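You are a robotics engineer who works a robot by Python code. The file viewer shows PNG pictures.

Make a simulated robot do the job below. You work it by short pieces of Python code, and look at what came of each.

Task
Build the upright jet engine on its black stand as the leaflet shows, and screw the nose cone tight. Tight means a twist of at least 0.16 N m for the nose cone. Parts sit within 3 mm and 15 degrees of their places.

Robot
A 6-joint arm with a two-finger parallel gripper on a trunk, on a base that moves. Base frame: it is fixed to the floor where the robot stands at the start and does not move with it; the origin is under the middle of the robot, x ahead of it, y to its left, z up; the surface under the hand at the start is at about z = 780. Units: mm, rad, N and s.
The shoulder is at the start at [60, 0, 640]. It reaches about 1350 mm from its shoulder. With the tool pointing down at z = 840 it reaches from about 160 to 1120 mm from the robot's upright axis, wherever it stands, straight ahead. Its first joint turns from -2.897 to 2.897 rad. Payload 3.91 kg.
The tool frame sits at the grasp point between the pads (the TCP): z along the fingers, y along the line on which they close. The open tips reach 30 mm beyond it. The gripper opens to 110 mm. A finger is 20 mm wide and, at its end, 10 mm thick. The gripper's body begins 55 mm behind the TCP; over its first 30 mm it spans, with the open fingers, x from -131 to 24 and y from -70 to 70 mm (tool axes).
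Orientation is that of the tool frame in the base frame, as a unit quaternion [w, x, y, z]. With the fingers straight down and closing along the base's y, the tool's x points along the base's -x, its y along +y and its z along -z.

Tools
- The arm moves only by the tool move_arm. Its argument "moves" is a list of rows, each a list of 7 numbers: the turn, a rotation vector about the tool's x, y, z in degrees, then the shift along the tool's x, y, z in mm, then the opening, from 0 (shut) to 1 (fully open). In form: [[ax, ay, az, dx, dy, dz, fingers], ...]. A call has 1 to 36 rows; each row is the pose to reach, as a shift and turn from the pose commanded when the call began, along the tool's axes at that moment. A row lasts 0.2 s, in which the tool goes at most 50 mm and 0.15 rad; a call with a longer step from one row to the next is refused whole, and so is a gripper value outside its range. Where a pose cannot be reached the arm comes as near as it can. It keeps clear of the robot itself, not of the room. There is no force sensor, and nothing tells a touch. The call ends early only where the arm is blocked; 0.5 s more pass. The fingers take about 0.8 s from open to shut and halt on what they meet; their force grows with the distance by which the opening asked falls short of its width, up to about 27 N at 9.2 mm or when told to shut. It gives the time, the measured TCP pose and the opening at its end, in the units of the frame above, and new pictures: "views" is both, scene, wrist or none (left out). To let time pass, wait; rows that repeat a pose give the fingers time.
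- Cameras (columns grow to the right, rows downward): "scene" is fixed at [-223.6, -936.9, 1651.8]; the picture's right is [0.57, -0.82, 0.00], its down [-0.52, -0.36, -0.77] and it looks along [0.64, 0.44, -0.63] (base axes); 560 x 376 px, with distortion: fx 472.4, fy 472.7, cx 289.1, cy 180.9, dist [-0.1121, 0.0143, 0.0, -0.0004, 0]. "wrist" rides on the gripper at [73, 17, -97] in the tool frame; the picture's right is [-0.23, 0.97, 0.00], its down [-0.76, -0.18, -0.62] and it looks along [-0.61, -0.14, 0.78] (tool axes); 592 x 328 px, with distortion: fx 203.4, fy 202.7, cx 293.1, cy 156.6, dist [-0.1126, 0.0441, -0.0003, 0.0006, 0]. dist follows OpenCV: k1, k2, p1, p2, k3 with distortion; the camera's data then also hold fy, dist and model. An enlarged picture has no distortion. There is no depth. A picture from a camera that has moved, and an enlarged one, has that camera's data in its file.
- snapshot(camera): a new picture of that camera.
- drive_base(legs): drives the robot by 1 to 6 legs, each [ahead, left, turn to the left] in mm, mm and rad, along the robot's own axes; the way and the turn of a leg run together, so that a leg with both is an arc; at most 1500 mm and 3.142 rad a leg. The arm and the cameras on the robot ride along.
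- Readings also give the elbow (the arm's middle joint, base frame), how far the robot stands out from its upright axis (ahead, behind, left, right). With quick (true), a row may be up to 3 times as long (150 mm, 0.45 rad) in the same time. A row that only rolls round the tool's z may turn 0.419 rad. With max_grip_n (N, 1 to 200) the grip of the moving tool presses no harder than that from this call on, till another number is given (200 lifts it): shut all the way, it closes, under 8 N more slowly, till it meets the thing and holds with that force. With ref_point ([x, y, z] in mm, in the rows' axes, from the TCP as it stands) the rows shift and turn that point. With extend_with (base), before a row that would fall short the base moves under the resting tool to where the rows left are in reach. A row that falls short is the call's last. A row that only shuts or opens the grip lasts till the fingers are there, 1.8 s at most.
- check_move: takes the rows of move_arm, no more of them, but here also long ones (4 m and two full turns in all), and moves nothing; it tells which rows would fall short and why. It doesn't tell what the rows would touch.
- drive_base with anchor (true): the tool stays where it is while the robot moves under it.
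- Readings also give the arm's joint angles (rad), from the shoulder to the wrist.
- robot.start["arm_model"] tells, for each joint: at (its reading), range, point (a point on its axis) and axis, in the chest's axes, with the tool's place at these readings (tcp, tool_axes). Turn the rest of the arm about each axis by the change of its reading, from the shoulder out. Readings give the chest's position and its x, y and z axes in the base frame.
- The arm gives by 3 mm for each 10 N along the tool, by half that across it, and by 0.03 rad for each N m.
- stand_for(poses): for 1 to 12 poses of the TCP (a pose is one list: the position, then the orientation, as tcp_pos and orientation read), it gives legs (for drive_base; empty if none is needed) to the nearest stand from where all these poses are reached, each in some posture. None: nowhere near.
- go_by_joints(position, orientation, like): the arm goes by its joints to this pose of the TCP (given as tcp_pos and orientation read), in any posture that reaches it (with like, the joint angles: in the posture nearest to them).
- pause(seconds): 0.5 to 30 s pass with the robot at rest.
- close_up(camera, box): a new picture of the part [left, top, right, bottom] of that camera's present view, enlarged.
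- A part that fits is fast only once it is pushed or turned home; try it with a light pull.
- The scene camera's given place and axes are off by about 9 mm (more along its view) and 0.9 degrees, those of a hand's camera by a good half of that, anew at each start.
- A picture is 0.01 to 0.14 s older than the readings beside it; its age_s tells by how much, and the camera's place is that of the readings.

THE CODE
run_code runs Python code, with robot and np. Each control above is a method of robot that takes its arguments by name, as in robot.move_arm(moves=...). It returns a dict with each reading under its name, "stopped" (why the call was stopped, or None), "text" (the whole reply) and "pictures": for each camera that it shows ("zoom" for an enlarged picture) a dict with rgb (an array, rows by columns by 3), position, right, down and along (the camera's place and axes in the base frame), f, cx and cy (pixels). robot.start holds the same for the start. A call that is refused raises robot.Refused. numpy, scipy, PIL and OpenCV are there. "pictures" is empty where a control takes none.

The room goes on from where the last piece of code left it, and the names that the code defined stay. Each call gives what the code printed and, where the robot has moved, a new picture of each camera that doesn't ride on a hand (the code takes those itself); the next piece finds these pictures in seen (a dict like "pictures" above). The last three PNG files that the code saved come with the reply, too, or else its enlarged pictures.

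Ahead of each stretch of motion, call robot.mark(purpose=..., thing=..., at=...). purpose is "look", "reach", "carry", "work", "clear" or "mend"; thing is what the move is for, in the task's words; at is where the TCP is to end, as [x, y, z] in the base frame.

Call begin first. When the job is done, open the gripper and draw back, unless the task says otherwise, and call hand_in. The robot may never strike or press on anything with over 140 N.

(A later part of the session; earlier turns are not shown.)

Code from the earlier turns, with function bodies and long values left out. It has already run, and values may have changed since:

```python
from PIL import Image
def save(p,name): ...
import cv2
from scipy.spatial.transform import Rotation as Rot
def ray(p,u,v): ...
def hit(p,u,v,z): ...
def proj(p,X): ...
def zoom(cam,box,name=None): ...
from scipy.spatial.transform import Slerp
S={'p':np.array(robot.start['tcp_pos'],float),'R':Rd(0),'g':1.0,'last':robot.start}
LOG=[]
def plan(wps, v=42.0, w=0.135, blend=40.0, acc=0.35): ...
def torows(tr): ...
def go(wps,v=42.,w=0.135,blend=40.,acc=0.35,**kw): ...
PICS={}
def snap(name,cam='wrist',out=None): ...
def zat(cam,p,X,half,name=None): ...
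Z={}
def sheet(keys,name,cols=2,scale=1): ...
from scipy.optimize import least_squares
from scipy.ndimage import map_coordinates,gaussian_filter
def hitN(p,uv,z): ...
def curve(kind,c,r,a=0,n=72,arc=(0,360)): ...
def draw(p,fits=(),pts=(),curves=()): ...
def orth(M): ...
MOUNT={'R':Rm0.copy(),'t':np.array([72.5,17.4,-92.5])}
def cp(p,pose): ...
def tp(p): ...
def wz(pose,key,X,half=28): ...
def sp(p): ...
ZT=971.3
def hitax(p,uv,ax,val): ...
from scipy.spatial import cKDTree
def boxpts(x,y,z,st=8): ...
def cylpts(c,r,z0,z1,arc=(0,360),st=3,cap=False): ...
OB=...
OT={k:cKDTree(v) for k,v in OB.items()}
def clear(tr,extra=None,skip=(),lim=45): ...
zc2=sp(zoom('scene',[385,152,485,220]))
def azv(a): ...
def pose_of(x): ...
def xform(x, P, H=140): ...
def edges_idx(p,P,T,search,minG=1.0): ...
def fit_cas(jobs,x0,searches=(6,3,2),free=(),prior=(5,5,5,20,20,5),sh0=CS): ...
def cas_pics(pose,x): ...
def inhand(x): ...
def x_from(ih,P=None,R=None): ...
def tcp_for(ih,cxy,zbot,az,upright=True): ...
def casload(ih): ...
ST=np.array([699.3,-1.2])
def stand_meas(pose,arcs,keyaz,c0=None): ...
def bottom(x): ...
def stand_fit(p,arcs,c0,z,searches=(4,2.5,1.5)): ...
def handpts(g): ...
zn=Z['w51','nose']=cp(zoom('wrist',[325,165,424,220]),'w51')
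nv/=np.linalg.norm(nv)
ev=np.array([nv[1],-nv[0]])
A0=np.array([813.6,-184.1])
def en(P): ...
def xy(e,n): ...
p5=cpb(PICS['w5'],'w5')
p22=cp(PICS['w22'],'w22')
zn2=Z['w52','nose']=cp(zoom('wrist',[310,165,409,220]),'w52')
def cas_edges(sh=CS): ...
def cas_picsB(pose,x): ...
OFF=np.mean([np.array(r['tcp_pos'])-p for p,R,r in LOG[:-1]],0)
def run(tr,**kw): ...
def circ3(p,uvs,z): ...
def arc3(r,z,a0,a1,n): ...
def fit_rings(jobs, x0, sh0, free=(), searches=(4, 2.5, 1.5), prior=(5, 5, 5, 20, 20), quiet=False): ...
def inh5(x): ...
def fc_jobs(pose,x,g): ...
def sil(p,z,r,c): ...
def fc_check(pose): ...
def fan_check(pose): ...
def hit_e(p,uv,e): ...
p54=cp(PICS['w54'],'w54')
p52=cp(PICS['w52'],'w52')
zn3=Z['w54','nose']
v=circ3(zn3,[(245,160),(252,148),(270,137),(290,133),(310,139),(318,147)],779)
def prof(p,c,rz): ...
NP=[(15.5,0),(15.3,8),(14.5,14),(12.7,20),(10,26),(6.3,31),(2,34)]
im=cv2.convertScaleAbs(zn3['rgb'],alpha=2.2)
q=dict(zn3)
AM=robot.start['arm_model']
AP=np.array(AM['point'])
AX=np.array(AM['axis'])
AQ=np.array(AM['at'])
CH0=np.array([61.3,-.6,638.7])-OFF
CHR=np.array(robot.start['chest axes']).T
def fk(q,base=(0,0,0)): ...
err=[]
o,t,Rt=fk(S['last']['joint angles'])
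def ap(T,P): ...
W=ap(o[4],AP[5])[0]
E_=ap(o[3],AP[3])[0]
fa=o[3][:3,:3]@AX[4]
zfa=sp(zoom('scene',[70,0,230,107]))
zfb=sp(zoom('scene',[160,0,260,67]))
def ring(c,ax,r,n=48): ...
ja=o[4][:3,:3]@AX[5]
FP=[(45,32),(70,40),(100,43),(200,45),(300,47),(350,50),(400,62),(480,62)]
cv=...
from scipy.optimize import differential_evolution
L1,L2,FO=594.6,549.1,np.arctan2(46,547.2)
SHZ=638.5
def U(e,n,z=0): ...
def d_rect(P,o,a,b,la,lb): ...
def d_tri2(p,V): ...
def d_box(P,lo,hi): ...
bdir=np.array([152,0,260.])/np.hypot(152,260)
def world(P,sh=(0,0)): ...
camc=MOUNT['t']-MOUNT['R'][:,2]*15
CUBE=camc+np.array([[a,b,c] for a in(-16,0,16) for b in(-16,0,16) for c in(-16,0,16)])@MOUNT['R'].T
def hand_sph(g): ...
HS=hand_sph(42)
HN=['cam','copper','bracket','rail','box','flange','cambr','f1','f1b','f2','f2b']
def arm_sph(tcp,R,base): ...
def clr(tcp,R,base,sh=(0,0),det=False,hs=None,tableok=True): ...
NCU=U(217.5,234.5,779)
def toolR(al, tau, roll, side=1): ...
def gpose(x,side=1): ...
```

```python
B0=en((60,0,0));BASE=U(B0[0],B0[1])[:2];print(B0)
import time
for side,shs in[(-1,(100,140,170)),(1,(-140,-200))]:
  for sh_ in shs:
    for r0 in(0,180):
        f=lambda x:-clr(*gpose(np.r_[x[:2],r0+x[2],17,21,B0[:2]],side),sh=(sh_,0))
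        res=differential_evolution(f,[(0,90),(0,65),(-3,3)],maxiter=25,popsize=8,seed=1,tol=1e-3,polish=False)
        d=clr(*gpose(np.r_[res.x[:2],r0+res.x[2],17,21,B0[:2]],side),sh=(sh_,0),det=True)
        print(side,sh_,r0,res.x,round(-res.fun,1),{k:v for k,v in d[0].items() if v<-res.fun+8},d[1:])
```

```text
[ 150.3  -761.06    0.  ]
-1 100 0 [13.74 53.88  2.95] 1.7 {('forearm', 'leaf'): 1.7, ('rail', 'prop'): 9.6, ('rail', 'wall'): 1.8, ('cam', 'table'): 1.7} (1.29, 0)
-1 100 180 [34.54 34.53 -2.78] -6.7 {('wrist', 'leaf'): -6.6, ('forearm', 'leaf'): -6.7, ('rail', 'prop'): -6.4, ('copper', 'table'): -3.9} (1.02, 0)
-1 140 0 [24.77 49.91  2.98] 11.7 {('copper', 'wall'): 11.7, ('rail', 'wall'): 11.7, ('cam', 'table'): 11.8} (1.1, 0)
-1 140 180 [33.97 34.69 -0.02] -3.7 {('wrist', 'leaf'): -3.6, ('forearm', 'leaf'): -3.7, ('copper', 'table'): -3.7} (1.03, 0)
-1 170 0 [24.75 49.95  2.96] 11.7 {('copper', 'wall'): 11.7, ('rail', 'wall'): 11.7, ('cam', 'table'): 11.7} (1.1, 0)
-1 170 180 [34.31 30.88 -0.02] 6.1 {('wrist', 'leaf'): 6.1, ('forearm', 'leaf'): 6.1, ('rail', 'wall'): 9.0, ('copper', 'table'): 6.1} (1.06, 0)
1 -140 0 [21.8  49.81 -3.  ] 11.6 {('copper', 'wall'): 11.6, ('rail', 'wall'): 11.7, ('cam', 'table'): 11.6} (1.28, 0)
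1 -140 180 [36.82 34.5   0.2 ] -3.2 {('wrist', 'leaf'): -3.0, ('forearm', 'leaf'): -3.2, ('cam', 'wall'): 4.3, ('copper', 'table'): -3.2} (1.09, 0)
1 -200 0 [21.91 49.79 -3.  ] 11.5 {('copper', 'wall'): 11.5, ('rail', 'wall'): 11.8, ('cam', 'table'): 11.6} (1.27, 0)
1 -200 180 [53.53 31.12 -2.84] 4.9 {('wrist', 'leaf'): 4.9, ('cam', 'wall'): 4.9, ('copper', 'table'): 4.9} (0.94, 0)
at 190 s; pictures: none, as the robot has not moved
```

```python
def line_pts(p,a,b,n=12,search=2.5):
    im=gaussian_filter(p['rgb'].astype(float),(.6,.6,0));a,b=np.array(a,float),np.array(b,float);t=(b-a)/np.linalg.norm(b-a);nn=np.array([t[1],-t[0]]);s=np.arange(-search,search+.01,.2);out=[]
    for k in np.linspace(0,1,n):
        q=a+(b-a)*k+s[:,None]*nn;pr=np.stack([map_coordinates(im[...,c],[q[:,1],q[:,0]],order=1) for c in range(3)],-1);g=np.linalg.norm(np.gradient(pr,axis=0),axis=1);w=np.clip(g-.6*g.max(),0,None);out.append(a+(b-a)*k+nn*(w@s)/w.sum())
    return np.array(out)
p61=cp(PICS['w61'],'w61');p66=cp(PICS['w66'],'w66');p55=cp(PICS['w55'],'w55')
def wn(P): q=en(P);return q[0],q[1]-(q[0]-217)*.026
for nm,p,fl,tp_ in [('w5',p5,((350,111),(400,119)),((349,116.5),(405,128.5))),('w61',p61,((328,120.5),(392,129.5)),((326,127.5),(397,138))),('w22',p22,((390,70),(484,37)),((390,77),(494,43.5)))]:
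    a=hitN(p,line_pts(p,*fl),-2);print(nm,'floor',np.array([wn(x) for x in a[[0,5,11]]]).ravel())
    for z in(70,80,100): b=hitN(p,line_pts(p,*tp_),z);print('    top',z,np.array([wn(x) for x in b[[0,5,11]]]).ravel())
for nm,p,l in [('w66 table back',p66,((10,48),(210,170))),('w55',p55,((450,185),(545,115))),('w52',p52,((180,99),(235,133)))]:
    b=hitN(p,line_pts(p,*l),779);print(nm,np.array([wn(x) for x in b[[0,5,11]]]).ravel())
# room corner: vertical line seen from the scene camera and the wrist
def vline(p,uvs):
    r=np.array([ray(p,*uv)[:2] for uv in uvs]);r/=np.linalg.norm(r,axis=1)[:,None];return p['position'][:2],r.mean(0),np.degrees(np.arctan2(r[:,1],r[:,0]))
l1=vline(zfb,[(372,10),(390,200),(402,360)]);l2=vline(p61,[(401,139),(435,190)]);l3=vline(p5,[(410,130),(440,163)]);l4=vline(p22,[(500,43),(585,50)])
for l in(l2,l3,l4):
    t=np.linalg.solve(np.c_[l1[1],-l[1]],l[0]-l1[0]);print('corner',wn(np.r_[l1[0]+t[0]*l1[1],0]),l1[2],l[2])
```

```text
w5 floor [-556.4   267.95 -706.58  269.83 -895.29  267.08]
    top 70 [-536.52  282.19 -699.93  285.25 -907.45  283.61]
    top 80 [-532.49  277.48 -694.35  280.52 -899.89  278.89]
    top 100 [-524.42  268.07 -683.18  271.04 -884.79  269.45]
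w61 floor [-478.7   269.84 -663.25  265.18 -902.01  268.84]
    top 70 [-460.69  285.03 -658.09  282.47 -913.81  283.05]
    top 80 [-457.71  279.57 -653.17  277.04 -906.38  277.61]
    top 100 [-451.76  268.66 -643.34  266.17 -891.52  266.74]
w22 floor [-525.45  270.81 -719.33  267.33 -928.38  272.01]
    top 70 [-501.02  285.1  -703.97  283.42 -915.87  281.85]
    top 80 [-497.44  280.65 -698.12  278.99 -907.65  277.44]
    top 100 [-490.29  271.76 -686.42  270.13 -891.2   268.61]
w66 table back [  73.99  275.12   12.7   282.04 -121.2   277.13]
w55 [ -67.28  274.65 -162.1   281.41 -244.54  276.96]
w52 [596.72 276.96 555.33 277.12 501.48 277.45]
corner (np.float64(-965.47961607939), np.float64(303.0918591403591)) [41.73 41.7  41.75] [31.   30.46]
corner (np.float64(-1049.6968145892454), np.float64(341.67563696143344)) [41.73 41.7  41.75] [35.33 35.85]
corner (np.float64(-960.7690471257756), np.float64(300.93373052609695)) [41.73 41.7  41.75] [38.35 38.36]
at 190 s; pictures: none, as the robot has not moved
```

```python
AZN=np.degrees(np.arctan2(nv[1],nv[0]));print(AZN)
def W3d(e,n,z): return np.r_[xy(e,n),z]
OB['shaft']=np.vstack([cylpts(ST,4,959,ZT,cap=True),cylpts(ST,12,948,959,cap=True),cylpts(ST,57,940,948,cap=True)]);OT['shaft']=cKDTree(OB['shaft'])
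tr=plan([((700,-4,1045),30,44),(W3d(330,-110,1030),AZN,110),(W3d(520,20,965),AZN,110),(W3d(504,80,915),AZN,110)],v=[26,42,40,22],blend=40);clear(tr)
print(robot.check_move(moves=torows(tr))['text'])
robot.mark(purpose='reach',thing='leaflet (it bars the way to the nose cone)',at=list(map(float,W3d(496,80,917))))
r=run(tr)
snap('w74',out='b.png');s74=snap('s74','scene');zs74=sp(zat('scene',sp(s74),W3d(440,80,900),60));save(zs74,'a.png')
```

```text
-24.89920052476893
rows 26 clear {('fingers', 'shaft'): (3.7, 0), ('fingers', 'casA'): (27.1, 0), ('fingers', 'fancase'): (26.8, 0), ('copper', 'leaflet'): (21.6, 19), ('fingers', 'leaflet'): (8.7, 25), ('rail', 'leaflet'): (8.8, 25)}
every row is in reach
t 197.0 tcp [674.3, -674.4, 917.6] cmd [ 673.97 -674.93  915.  ] yaw -25.1 rerr [ 0.02  0.11 -0.17] grip 109.9 q [0.833, 0.567, 0.0, 1.063, 0.0, 1.508, -0.396]
at 197 s; pictures: scene, b.png, a.png
```

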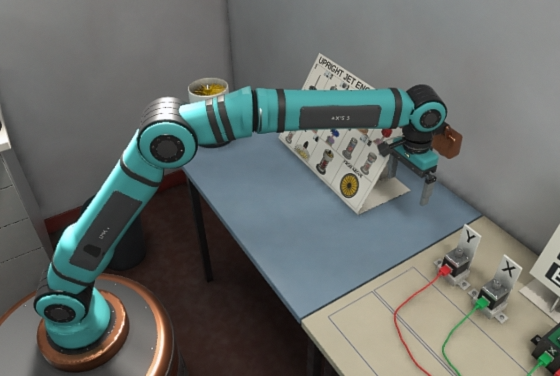

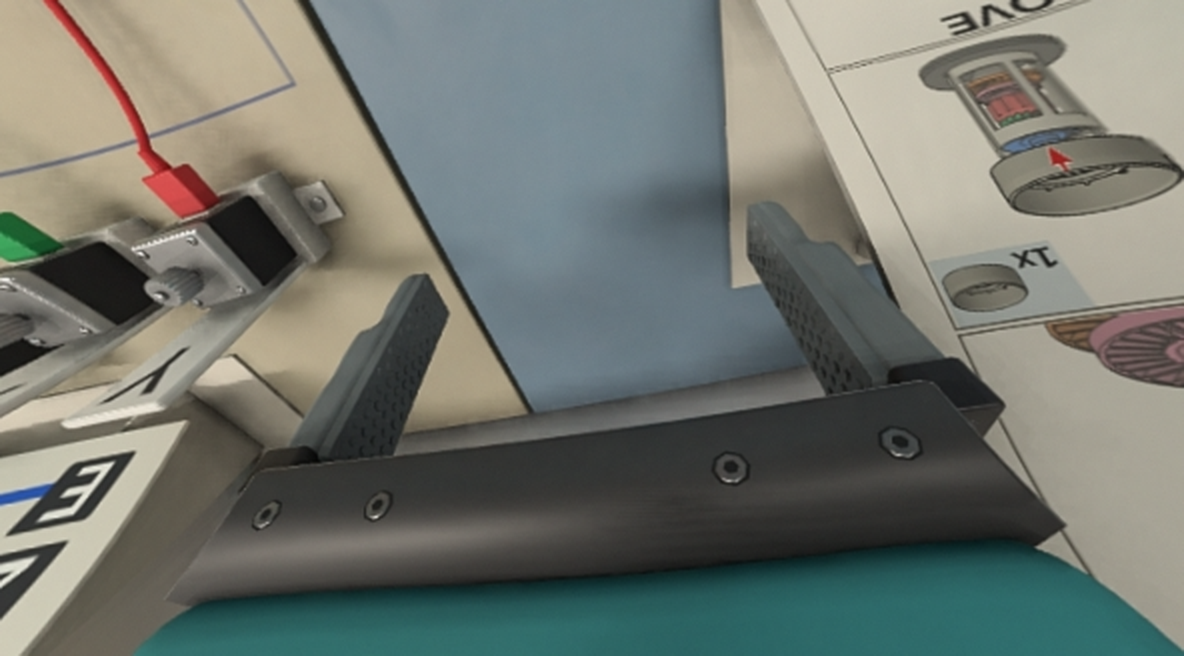

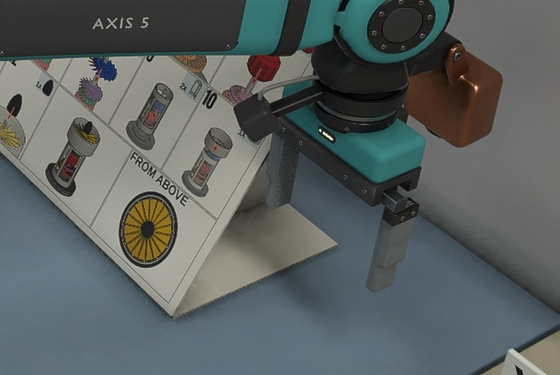

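```python
q=tp(PICS['w74']);print('finger outer',hitax(q,(417,121.5),0,10),hitax(q,(445,148),0,10),hitax(q,(478,180),0,12))
p74=cp(PICS['w74'],'w74');print('foot edge',en(hit(p74,366,143,781)),en(hit(p74,361,20,781)))
def leaf_pics(): return zoom('scene',[335,165,428,227]),zoom('scene',[260,100,353,162])
LA=leaf_pics()
def leaf_shift(L):
    out=[]
    for a,b,(v0,v1,u0,u1) in zip(LA,L,[(150,340,60,260),(130,300,80,260)]):
        g=lambda p:cv2.GaussianBlur(p['rgb'][v0:v1,u0:u1].astype(np.float32).mean(2),(0,0),1)
        out.append(cv2.phaseCorrelate(g(a),g(b),cv2.createHanningWindow((u1-u0,v1-v0),cv2.CV_32F)))
    return out
sheet([l['rgb'] for l in LA],'a.png')
```

```text
finger outer [10.   69.48 -1.11] [ 10.    70.49 -24.79] [ 12.    69.4  -45.84]
foot edge [425.53 182.96 781.  ] [425.96  34.7  781.  ]
at 197 s; pictures: a.png
```

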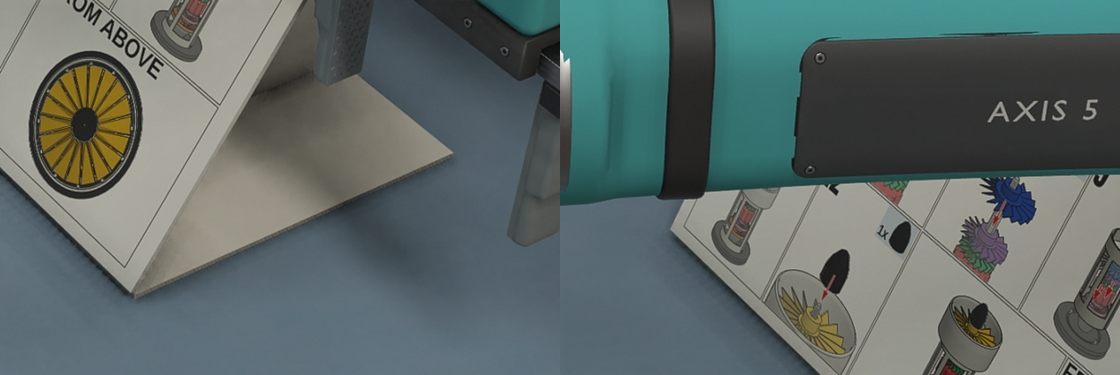

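```python
robot.mark(purpose='work',thing='leaflet (slide it aside to reach the nose cone)',at=list(map(float,W3d(346,80,917))))
r=go([(W3d(491.7,80,915),None,None)],v=3)
print(en(np.array(r['tcp_pos'])-OFF))
LB=leaf_pics();print(leaf_shift(LB))
snap('w75',out='b.png');p75=cp(PICS['w75'],'w75')
for p in(p74,p75):
    a=hitN(p,line_pts(p,*proj(p,[W3d(425.7,50,781),W3d(425.7,120,781)]),search=5),781);print(np.array([en(x) for x in a]).mean(0))
```

```text
t 198.7 tcp [678.8, -662.5, 918.7] cmd [ 679.15 -663.78  915.  ] yaw -25.1 rerr [ 0.02  0.11 -0.17] grip 109.6 q [0.82, 0.557, 0.0, 1.08, 0.002, 1.501, -0.384] 
[491.84  79.35 916.82]
[((-5.138001057344539, -4.866573914912465), 0.824562236815691), ((-3.3358311021426914, -3.4142250384064425), 0.6625698728914614)]
[426.11  83.17 781.  ]
[422.64  83.69 781.  ]
at 199 s; pictures: scene, b.png
```

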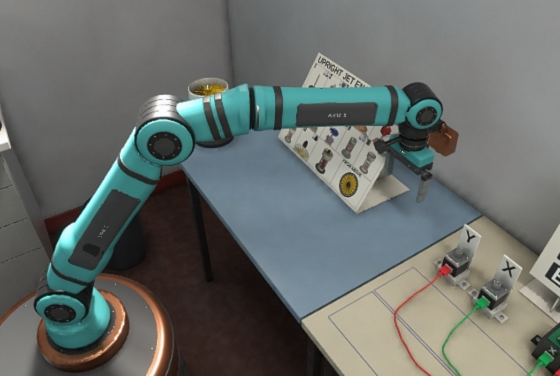

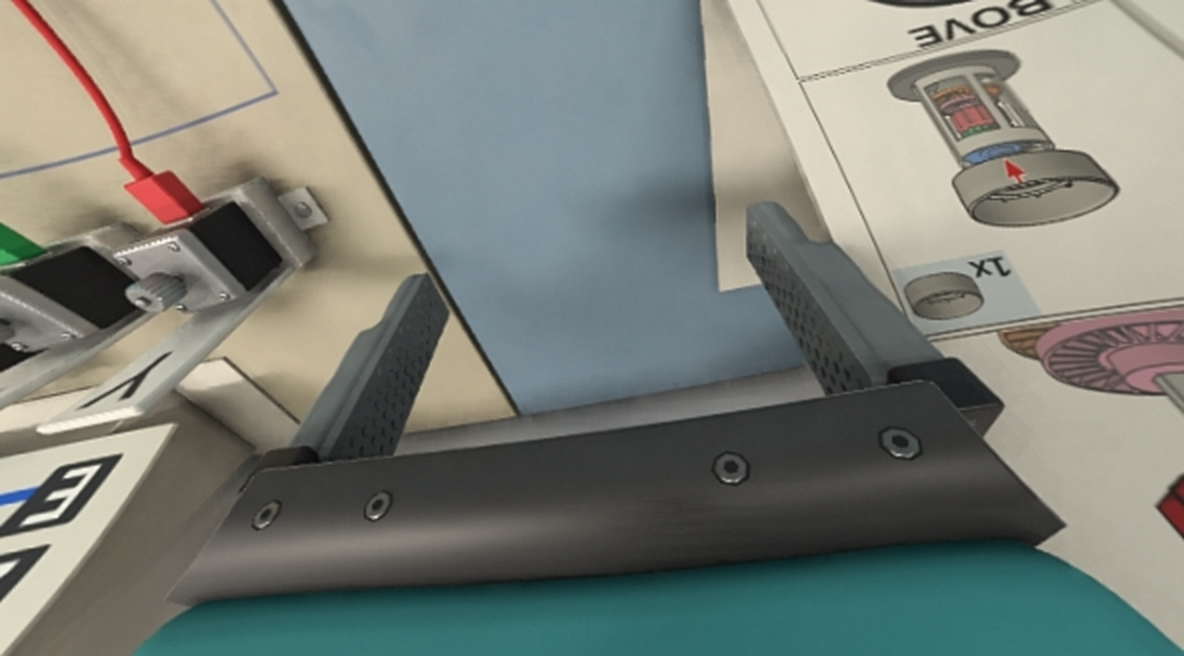

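```python
r=go([(W3d(422,80,915),None,None)],v=10)
def leaf_edge(pose,e0,ns=(45,150)):
    snap(pose);p=cp(PICS[pose],pose)
    a=np.array([en(x) for x in hitN(p,line_pts(p,*proj(p,[W3d(e0,ns[0],781),W3d(e0,ns[1],781)]),search=5,n=16),781)]);k=np.polyfit(a[:,1],a[:,0],1)
    print('edge e at n=80: %.1f, turn %.2f deg'%(np.polyval(k,80),np.degrees(np.arctan(k[0]))));return p
p=leaf_edge('w76',352.5);print('foot corner',en(hit(p,358.5,145,781)))
Image.fromarray(p['rgb']).resize((1184,656),Image.LANCZOS).save('a.png')
```

```text
t 201.1 tcp [708.7, -599.6, 918.2] cmd [ 708.49 -600.56  915.  ] yaw -25.1 rerr [ 0.02  0.11 -0.17] grip 109.6 q [0.747, 0.508, 0.0, 1.159, 0.002, 1.47, -0.311] 
edge e at n=80: 352.9, turn 0.25 deg
foot corner [353.87 184.01 781.  ]
at 201 s; pictures: scene, a.png
```

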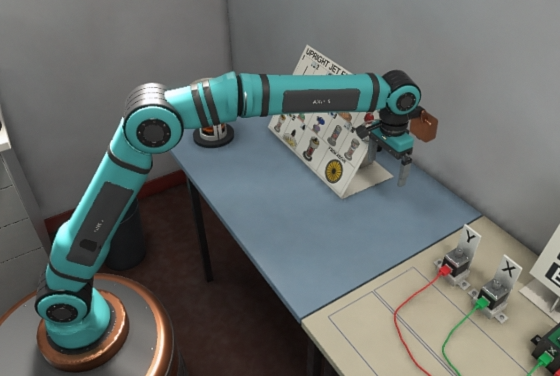

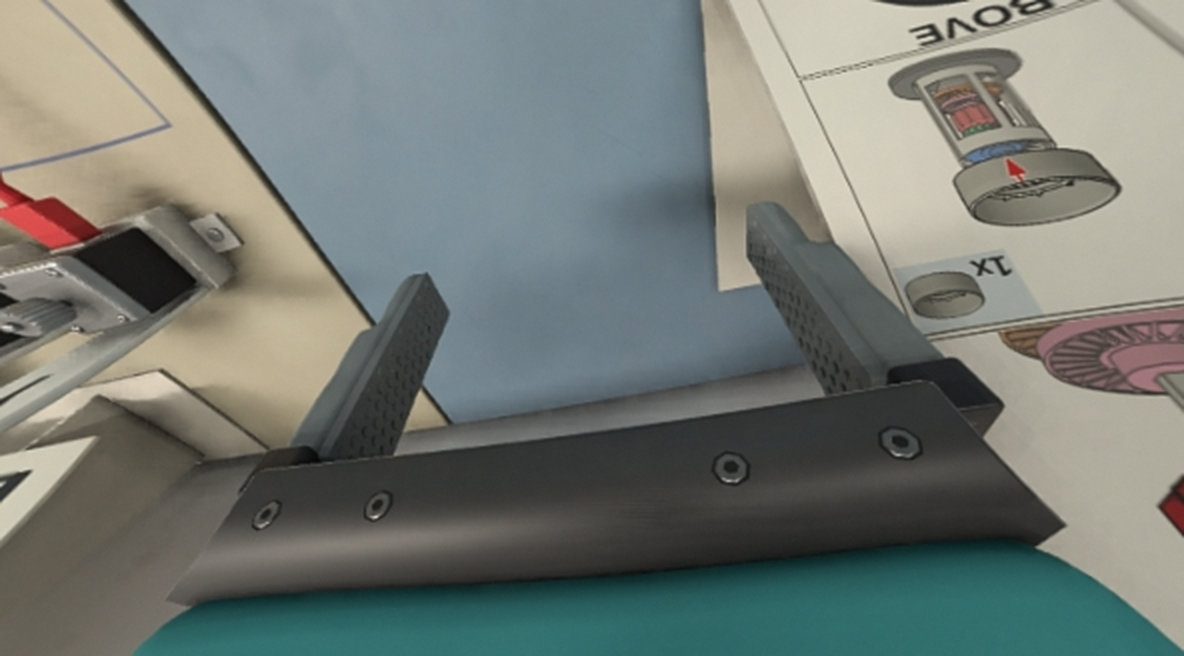

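```python
r=go([(W3d(339.5,80,915),None,None)],v=12)
p=leaf_edge('w77',270.5);print('foot corner',en(hit(p,358.5,145,781)))
s77=snap('s77','scene');zs77=sp(zat('scene',sp(s77),W3d(230,200,830),45));
sheet([p['rgb'],zs77['rgb']],'a.png',cols=1,scale=2)
```

```text
t 203.5 tcp [744.1, -525.6, 917.3] cmd [ 743.23 -525.73  915.  ] yaw -25.1 rerr [ 0.02  0.11 -0.17] grip 109.6 q [0.656, 0.468, 0.0, 1.225, 0.0, 1.445, -0.218] 
edge e at n=80: 270.3, turn 0.18 deg
foot corner [271.37 184.01 781.  ]
at 203 s; pictures: scene, a.png
```

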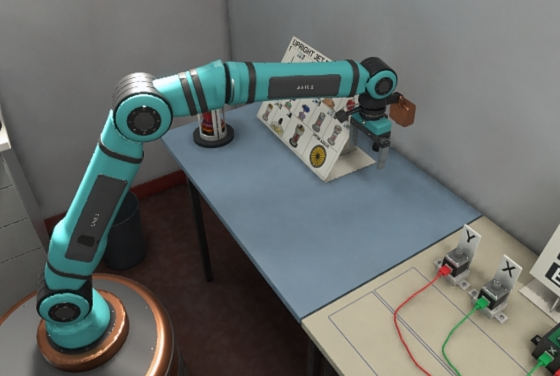

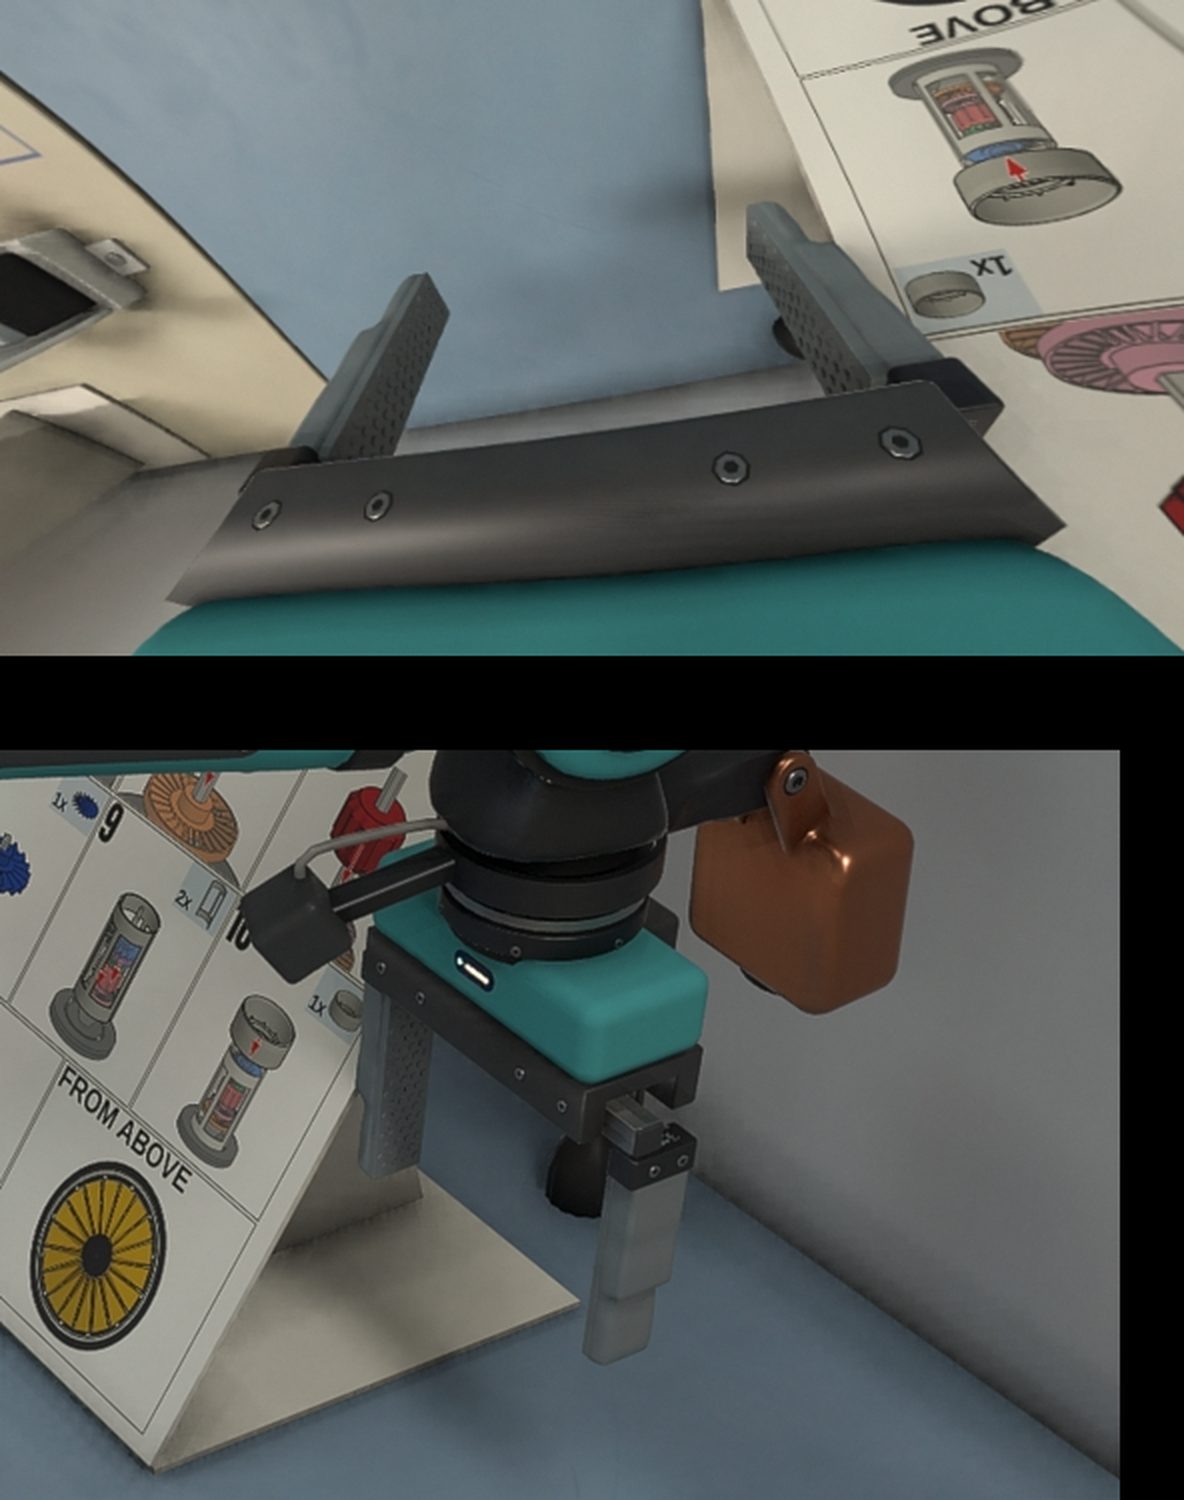

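```python
import inspect
s=snap('s_now','scene','/tmp/s_now.png');w=snap('w_now','wrist','/tmp/w_now.png')
z=zat('scene',sp(s),W3d(217.5,234.5,800),60,'/tmp/z_now.png')
```

```text
at 203 s; pictures: s_now.png, w_now.png, z_now.png
```

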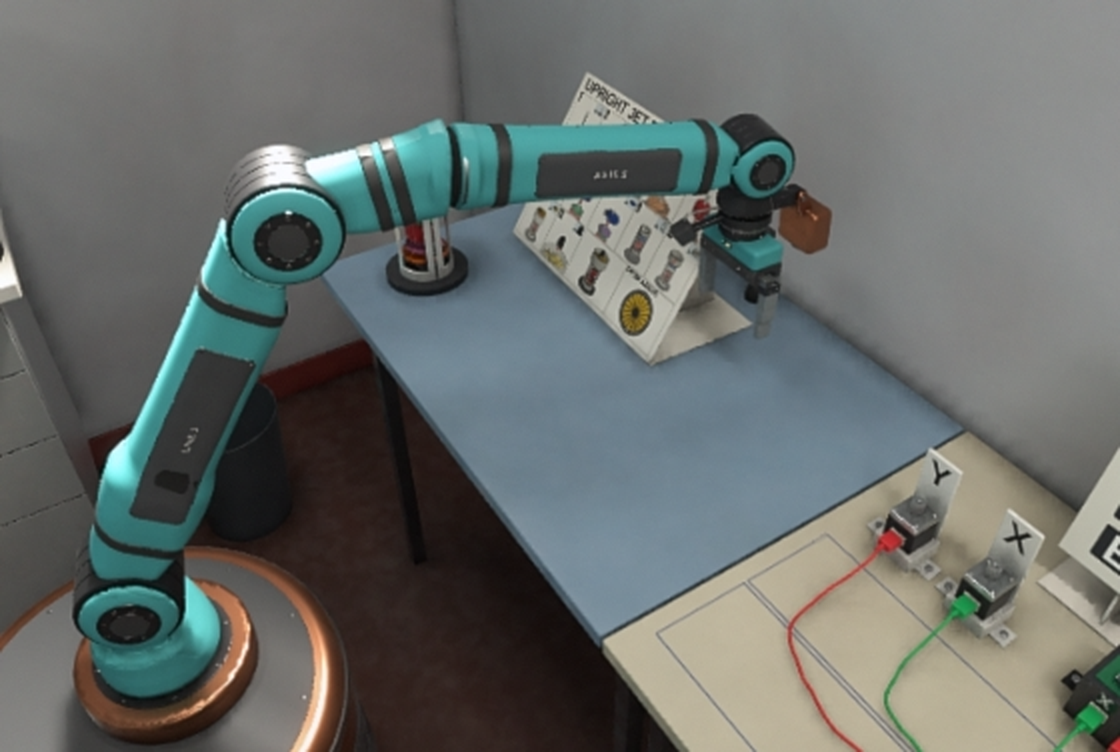

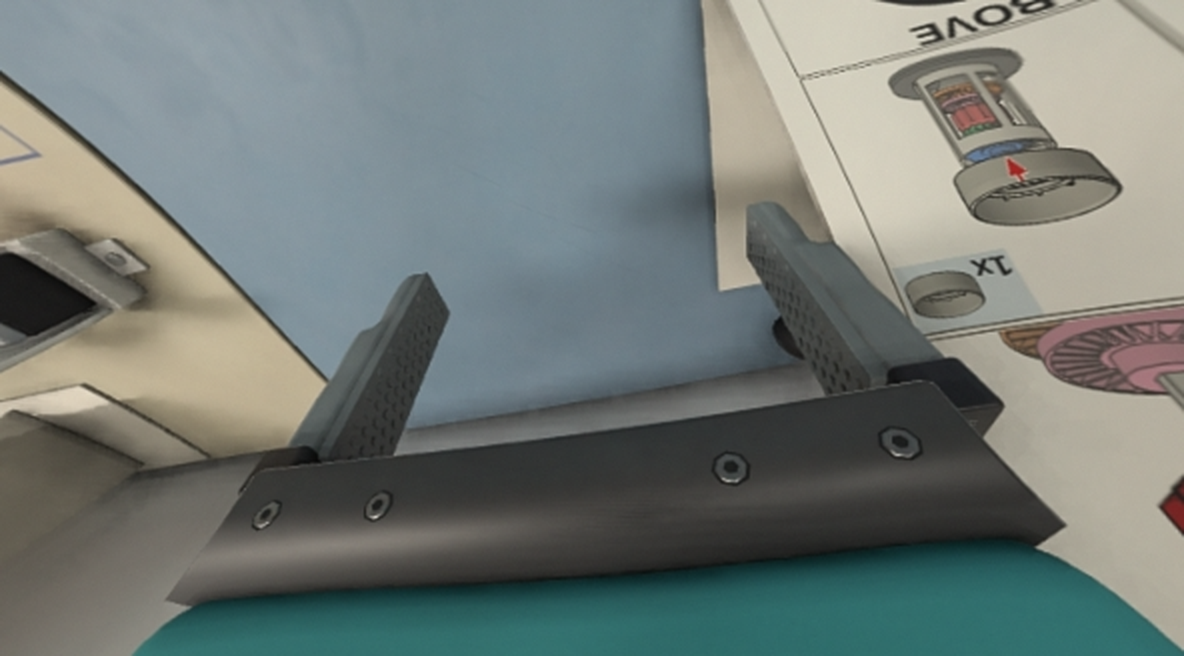

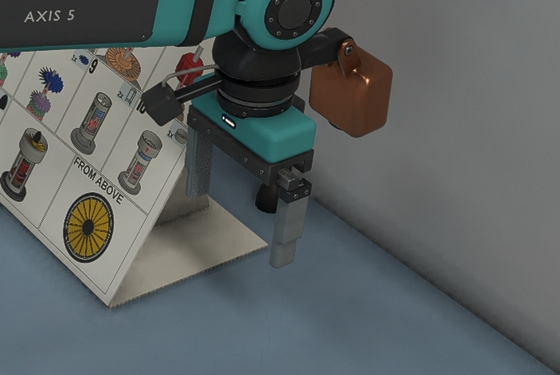

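```python
RZ=Rot.from_euler('z',AZN,degrees=True)
def U2W(p,R=None):
    P=W3d(-p[1],p[0],p[2])
    return P if R is None else (P,RZ*Rot.from_matrix(R))
def W2U(P,R=None):
    e=en(P);p=U(e[0],e[1],e[2])
    return p if R is None else (p,(RZ.inv()*R).as_matrix())
SHL=(-155,0)
def chk(tr,every=1,g=None,sh=None,base=None):
    sh=SHL if sh is None else sh;base=BASE if base is None else base
    for i,(P,R,gg) in enumerate(tr):
        if i%every and i!=len(tr)-1: continue
        p,Ru=W2U(P,R);o,q5,over=clr(p,Ru,base,sh,det=True,hs=hand_sph(gg*110))
        o=sorted(o.items(),key=lambda kv:kv[1])[:4]
        print(i,np.round(en(P)),'q5',q5,'over',round(over),o)
print(RZ.apply([1,0,0]),nv,RZ.apply([0,-1,0]),ev)
pg,Rg,_=gpose(np.r_[21.8,49.8,-3,17,21,B0[:2]],1)
PG,RG=U2W(pg,Rg);print(pg,Rg,PG,RG.as_matrix())
print(clr(pg,Rg,BASE,SHL,det=True,hs=hand_sph(42)))
print(W2U(S['p'],S['R']))
print((S['R'].inv()*RG).as_rotvec(degrees=True))
for d in (0,20,40,60,80,100,140):
    print(d,clr(pg-Rg[:,2]*d,Rg,BASE,SHL,det=True,hs=hand_sph(42)))
```

```text
[ 0.91 -0.42  0.  ] [ 0.91 -0.42] [-0.42 -0.91  0.  ] [-0.42 -0.91]
[ 228.54 -232.39  809.55] [[-0.19 -0.94  0.28]
 [-0.62  0.34  0.71]
 [-0.76 -0.04 -0.65]] [ 923.06 -491.11  809.55] [[-0.43 -0.71  0.56]
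 [-0.48  0.7   0.52]
 [-0.76 -0.04 -0.65]]
({('f2', 'prop'): 35.2, ('f2b', 'prop'): 36.1, ('copper', 'wall'): 11.6, ('rail', 'wall'): 11.7, ('box', 'wall'): 39.4, ('f1', 'wall'): 19.9, ('f1b', 'wall'): 21.8, ('cam', 'table'): 11.6, ('cambr', 'table'): 23.2}, 1.28, 0)
(array([  80. , -339.5,  915. ]), array([[-1.,  0.,  0.],
       [ 0.,  1.,  0.],
       [ 0.,  0., -1.]]))
[-28.54 -44.62 -66.43]
0 ({('f2', 'prop'): 35.2, ('f2b', 'prop'): 36.1, ('copper', 'wall'): 11.6, ('rail', 'wall'): 11.7, ('box', 'wall'): 39.4, ('f1', 'wall'): 19.9, ('f1b', 'wall'): 21.8, ('cam', 'table'): 11.6, ('cambr', 'table'): 23.2}, 1.28, 0)
20 ({('copper', 'wall'): 17.6, ('rail', 'wall'): 17.7, ('f1', 'wall'): 25.9, ('f1b', 'wall'): 27.9, ('cam', 'table'): 24.5, ('cambr', 'table'): 36.1}, 1.3, 0)
40 ({('copper', 'wall'): 23.7, ('rail', 'wall'): 23.7, ('f1', 'wall'): 32.0, ('f1b', 'wall'): 33.9, ('cam', 'table'): 37.4}, 1.32, 0)
60 ({('copper', 'leaf'): 33.5, ('copper', 'wall'): 29.7, ('rail', 'wall'): 29.8, ('f1', 'wall'): 38.0, ('f1b', 'wall'): 40.0}, 1.34, 0)
80 ({('copper', 'leaf'): 22.8, ('copper', 'wall'): 35.7, ('rail', 'wall'): 35.8}, 1.37, 0)
100 ({('copper', 'leaf'): 21.0}, 1.39, 0)
140 ({('copper', 'leaf'): 21.2}, 1.44, 0)
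at 203 s; pictures: none, as the robot has not moved
```

```python
HSc={g:hand_sph(g) for g in range(30,112,10)}
def pclr(tr,skip=0,sh=None):
    sh=SHL if sh is None else sh
    out=[]
    for P,R,gg in tr[skip:]:
        p,Ru=W2U(P,R);out.append(clr(p,Ru,BASE,sh,hs=HSc[int(np.clip(round(gg*11)*10,30,110))]))
    return np.array(out)
PRE=PG-RG.apply([0,0,60])
best=[]
for e in(360,380,400):
  for n in(100,130,160):
    for z in(900,915,930):
      for f in(0.3,0.5,0.7):
        Rm=Slerp([0,1],Rot.concatenate([S['R'],RG]))(f)
        tr=plan([(W3d(e,n,z),Rm,70),(PRE,RG,46)],v=35,w=0.12,blend=50)
        c=pclr(tr,2);best.append((c.min(),len(tr),e,n,z,f))
best.sort(reverse=True);print(best[:10])
_,_,e,n,z,f=best[0]
Rm=Slerp([0,1],Rot.concatenate([S['R'],RG]))(f)
tr=plan([(W3d(e,n,z),Rm,70),(PRE,RG,46)],v=35,w=0.12,blend=50);chk(tr)
print(robot.check_move(moves=torows(tr+[(PG,RG,46/110)]))['text'])
```

```text
[(np.float64(26.8427772194188), 16, 400, 100, 900, 0.3), (np.float64(25.61810611524131), 16, 400, 100, 915, 0.3), (np.float64(24.917163024593037), 16, 400, 130, 930, 0.3), (np.float64(24.917163024593037), 16, 400, 130, 915, 0.3), (np.float64(24.917163024593037), 16, 400, 130, 900, 0.3), (np.float64(24.86728581310841), 16, 400, 100, 930, 0.3), (np.float64(22.75060132562107), 16, 380, 130, 900, 0.3), (np.float64(22.403801027267843), 16, 380, 130, 915, 0.3), (np.float64(22.2248430398248), 16, 380, 130, 930, 0.3), (np.float64(21.63985033513723), 16, 380, 100, 900, 0.3)]
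0 [342.  81. 914.] q5 1.43 over 0 [(('f2b', 'leaf'), -1.0), (('f2', 'leaf'), 5.2), (('rail', 'leaf'), 14.0)]
1 [350.  83. 912.] q5 1.41 over 0 [(('f2b', 'leaf'), 9.4), (('f2', 'leaf'), 15.8), (('rail', 'leaf'), 22.0)]
2 [363.  88. 909.] q5 1.36 over 0 [(('f2b', 'leaf'), 27.0), (('f2', 'leaf'), 33.5), (('rail', 'leaf'), 35.8)]
3 [377.  93. 905.] q5 1.32 over 0 []
4 [386. 100. 901.] q5 1.29 over 0 []
5 [387. 108. 896.] q5 1.27 over 0 []
6 [378. 120. 891.] q5 1.25 over 0 []
7 [364. 132. 885.] q5 1.23 over 0 []
8 [351. 144. 880.] q5 1.22 over 0 []
9 [337. 156. 874.] q5 1.23 over 0 [(('copper', 'leaf'), 33.9), (('copper', 'wall'), 39.7)]
10 [323. 169. 868.] q5 1.24 over 0 [(('copper', 'leaf'), 28.9), (('copper', 'wall'), 36.8)]
11 [309. 181. 862.] q5 1.26 over 0 [(('copper', 'leaf'), 26.8), (('copper', 'wall'), 34.3)]
12 [296. 193. 857.] q5 1.29 over 0 [(('copper', 'leaf'), 28.0), (('copper', 'wall'), 32.3)]
13 [284. 203. 852.] q5 1.32 over 0 [(('copper', 'leaf'), 30.7), (('copper', 'wall'), 30.8), (('rail', 'wall'), 38.7)]
14 [277. 209. 849.] q5 1.34 over 0 [(('copper', 'wall'), 30.0), (('rail', 'wall'), 32.0), (('copper', 'leaf'), 32.7), (('f1', 'wall'), 37.9)]
15 [275. 212. 848.] q5 1.34 over 0 [(('copper', 'wall'), 29.7), (('rail', 'wall'), 29.8), (('copper', 'leaf'), 33.5), (('f1', 'wall'), 36.1)]
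every row is in reach
at 203 s; pictures: scene
```

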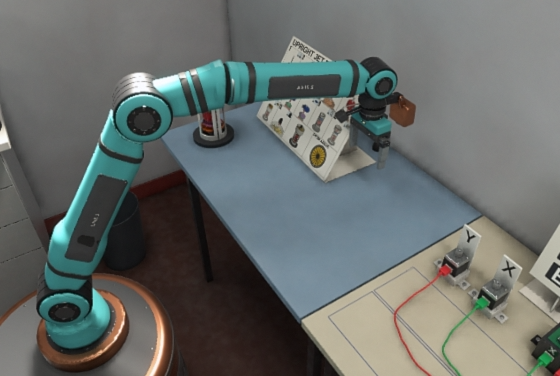

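```python
Rm=Slerp([0,1],Rot.concatenate([S['R'],RG]))(0.3)
tr=plan([(W3d(392,112,903),Rm,70),(PRE,RG,46)],v=32,w=0.11,blend=50);print(pclr(tr).round())
robot.mark(purpose='reach',thing='nose cone',at=[float(x) for x in PG])
r=run(tr)
print(r['text'])
w=snap('nc1','wrist','/tmp/w.png');s=snap('nc1s','scene')
NCW=W3d(217.5,234.5,779)
zw=wz('nc1','nc',NCW+(0,0,17),45);zs=sp(zat('scene',sp(s),NCW+(0,0,40),50))
def conecurves(c,R=Rot.identity()):
    return [np.array(c)+R.apply(circ3(np.array([0,0,h]),r_) if False else np.c_[r_*np.cos(np.linspace(0,2*np.pi,90)),r_*np.sin(np.linspace(0,2*np.pi,90)),np.full(90,h)]) for r_,h in NP]
sheet([draw(zw,curves=conecurves(NCW)),zw['rgb'],draw(zs,curves=conecurves(NCW)[:1]),zs['rgb']],'/tmp/a.png')
```

```text
[-2.  9. 20. 39. 53. 49. 45. 41. 38. 35. 33. 31. 29. 30. 30. 30. 30.]
t 207.6 tcp [891.0, -521.3, 850.7] cmd [ 889.71 -522.54  848.28] yaw 45.4 rerr [0.02 0.04 0.18] grip 46.8 q [0.721, 0.674, 0.0, 1.138, 0.897, 1.344, -1.754] 
t: 207.6
tcp_pos: [891.0, -521.3, 850.7]
orientation: [0.395, -0.358, 0.834, 0.146]
grip_width: 46.8
joint angles: [0.721, 0.674, 0.0, 1.138, 0.897, 1.344, -1.754]
elbow: [365.7, -267.6, 1077.1]
joints allow a turn about the tool's z of: [4.712, -1.222]
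robot x, y, heading: [0.1, 2.1, -0.005]
stands out: [946.0, 305.0, 305.0, 700.0]
chest position: [62.9, -3.6, 640.8]
chest axes: [[1.0, 0.0, -0.0048], [0.0, 1.0, 0.0033], [0.0048, -0.0033, 1.0]]
at 208 s; pictures: scene, w.png, a.png
```

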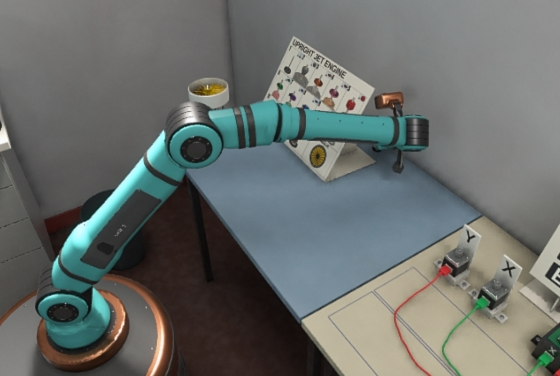

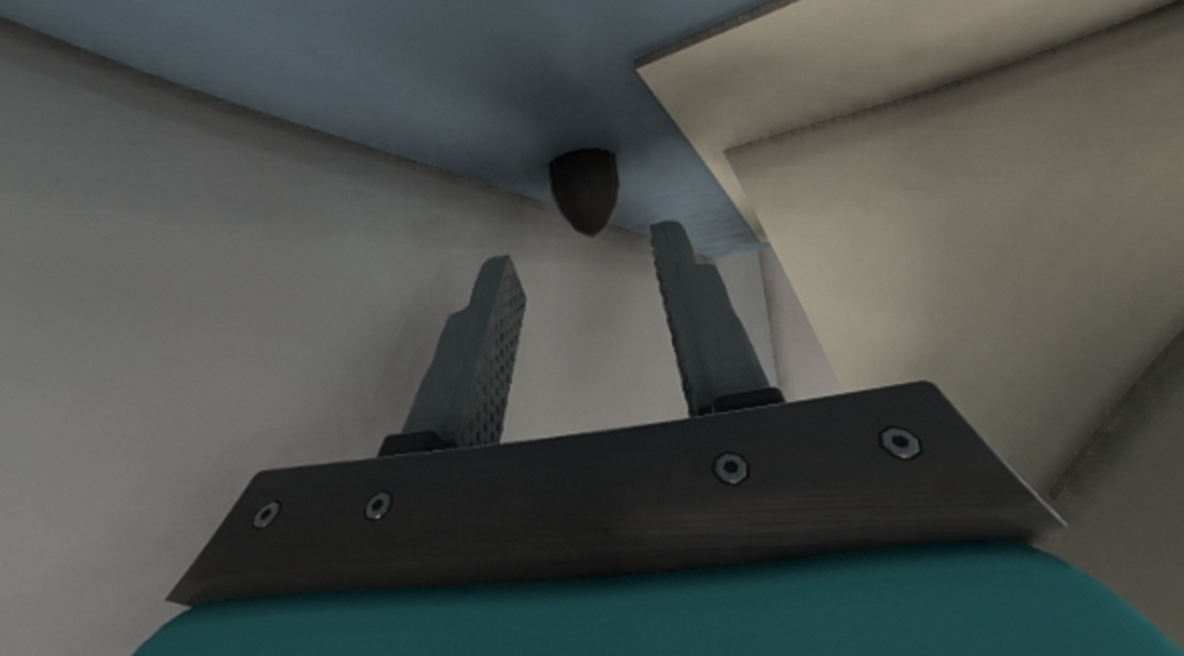

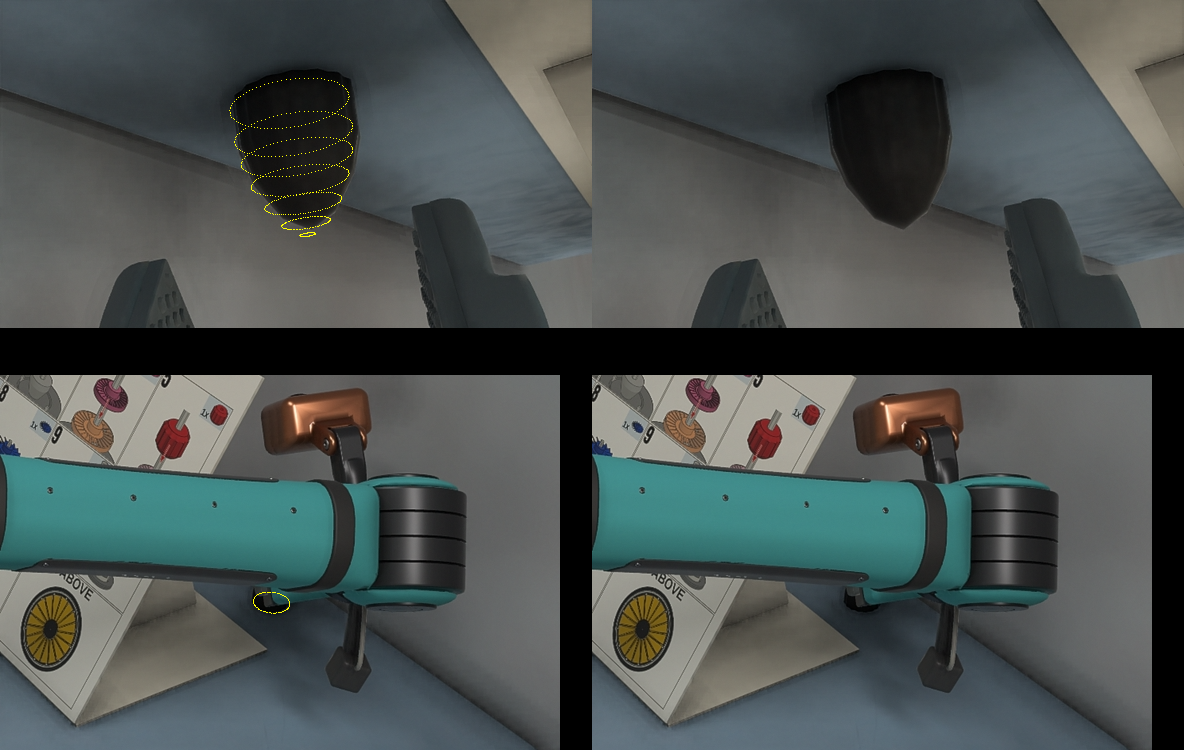

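```python
zw=wz('nc1','nc',NCW+(0,0,15),28)
im=(255*(zw['rgb']/255.)**0.5).astype(np.uint8)
Image.fromarray(im).resize((im.shape[1]*2,im.shape[0]*2),Image.LANCZOS).save('/tmp/a.png')
print(zw['position'],en(zw['position']),zw['f'],np.linalg.norm(zw['position']-NCW))
# wall line check
w=cp(PICS['nc1'],'nc1')
def wl(n0,z): return np.array([W3d(e,n0+(e-217)*.026,z) for e in np.linspace(-100,330,300)])
Image.fromarray(draw(w,curves=[wl(281,779)])).resize((1184,656),Image.LANCZOS).save('/tmp/b.png')
```

```text
[ 793.89 -592.87  851.39] [379.08 154.22 851.39] 1145.0 194.3991196027611
at 208 s; pictures: a.png, b.png
```

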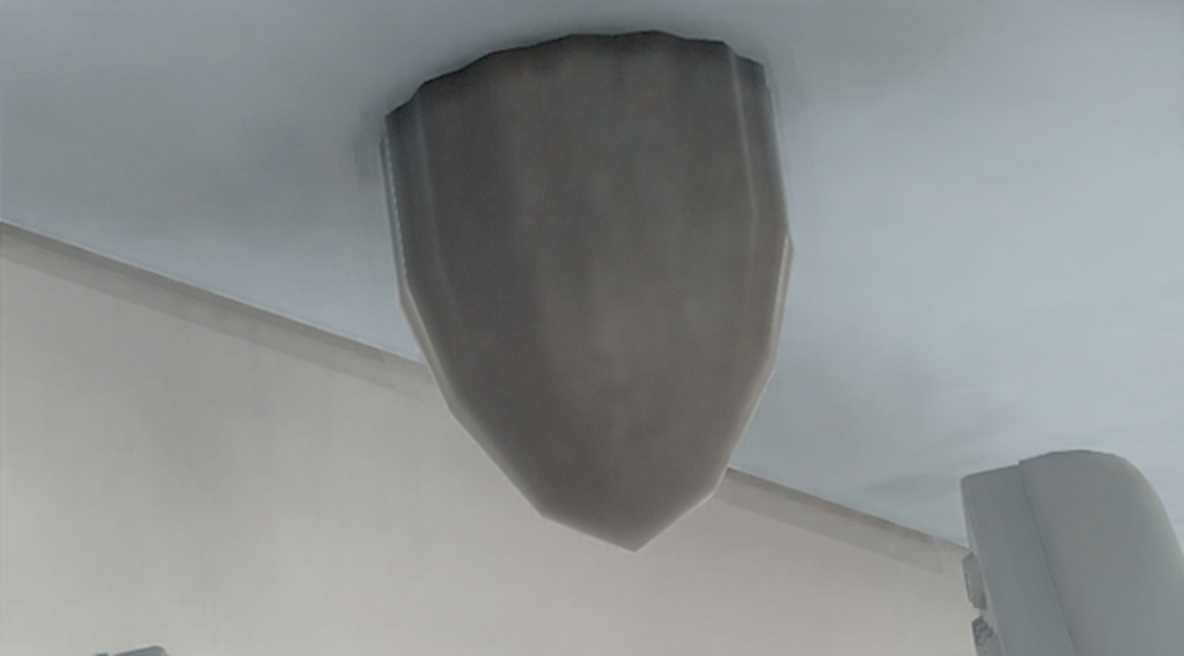

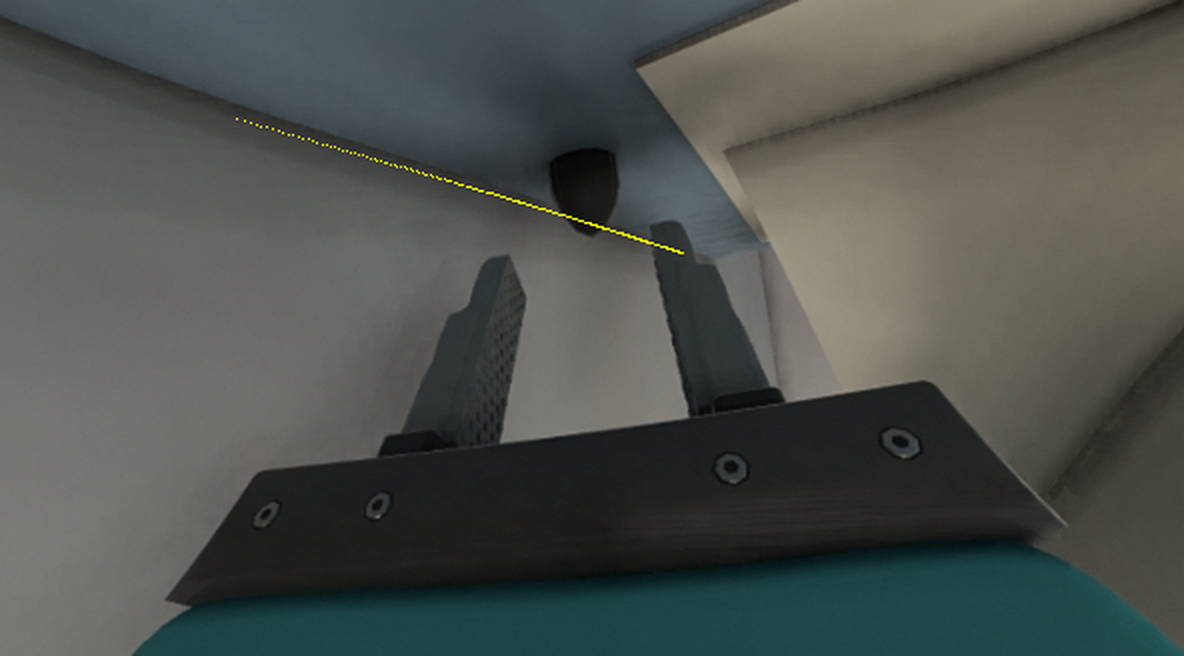

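```python
def sil_pts(p,c,half=30,thr=None):
    g=cv2.GaussianBlur(p['rgb'].astype(np.float32).mean(2),(0,0),1.0)
    u,v=proj(p,np.array(c)+(0,0,15))[0];return g,u,v
def revsil(p,c,prof,R=np.eye(3),n=96):
    a=np.linspace(0,2*np.pi,n,endpoint=False)
    P=np.vstack([np.c_[r_*np.cos(a),r_*np.sin(a),np.full(n,h)] for r_,h in prof])@R.T+c
    uv=proj(p,P).astype(np.float32);return cv2.convexHull(uv)[:,0,:]
def polyd(H,uv): return np.array([-cv2.pointPolygonTest(H,(float(u),float(v)),True) for u,v in uv])
obs=np.array([(385,117),(410,100),(425,81),(460,70),(482,57),(545,42),(570,34),(655,30),(725,42),(765,65),(778,150),(793,250),(785,310),(775,370),(745,432),(715,492),(675,522),(635,551),(587,533),(540,513),(496,463),(452,412),(426,358),(400,303),(389,220),(379,140)])/2.-0.25
for zt in(776,777,778,779):
    def f(x):
        prof=[(x[2],0),(x[2],x[3]),(x[4],x[5]),(x[6],x[7]),(0.01,x[8])]
        return polyd(revsil(zw,np.r_[x[:2],zt],prof),obs)
    x0=np.r_[NCW[:2],15.4,13,12.8,22,7,30,35]
    r_=least_squares(f,x0,diff_step=None,x_scale=1,jac=lambda x:np.array([(f(x+d)-f(x-d))/0.1 for d in np.eye(9)*0.05]).T,loss='soft_l1')
    print(zt,en(r_.x[:2]),r_.x[2:],np.sqrt(np.mean(r_.fun**2)))
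    for uv in[(0,221/2),(210,361/2),(365,468/2),(484,548/2)]:
        print('   edge',en(hit(zw,uv[0],uv[1],zt)))
```

```text
776 [214.36 234.57] [16.07 12.51 13.18 22.02  7.23 31.   35.26] 0.8895485854721711
   edge [233.95 278.67 776.  ]
   edge [173.68 276.34 776.  ]
   edge [100.9  274.42 776.  ]
   edge [ 14.4  271.49 776.  ]
777 [216.55 233.5 ] [15.86 12.35 13.   21.75  7.13 30.59 34.79] 0.889653339956202
   edge [235.87 277.02 777.  ]
   edge [176.41 274.72 777.  ]
   edge [104.59 272.82 777.  ]
   edge [ 19.24 269.93 777.  ]
778 [218.73 232.43] [15.65 12.18 12.83 21.44  7.04 30.18 34.32] 0.8895744067771408
   edge [237.8  275.37 778.  ]
   edge [179.13 273.1  778.  ]
   edge [108.28 271.23 778.  ]
   edge [ 24.08 268.38 778.  ]
779 [220.93 231.37] [15.43 12.02 12.66 21.16  6.93 29.77 33.86] 0.8899706426270318
   edge [239.72 273.72 779.  ]
   edge [181.86 271.48 779.  ]
   edge [111.97 269.63 779.  ]
   edge [ 28.91 266.82 779.  ]
at 208 s; pictures: none, as the robot has not moved
```

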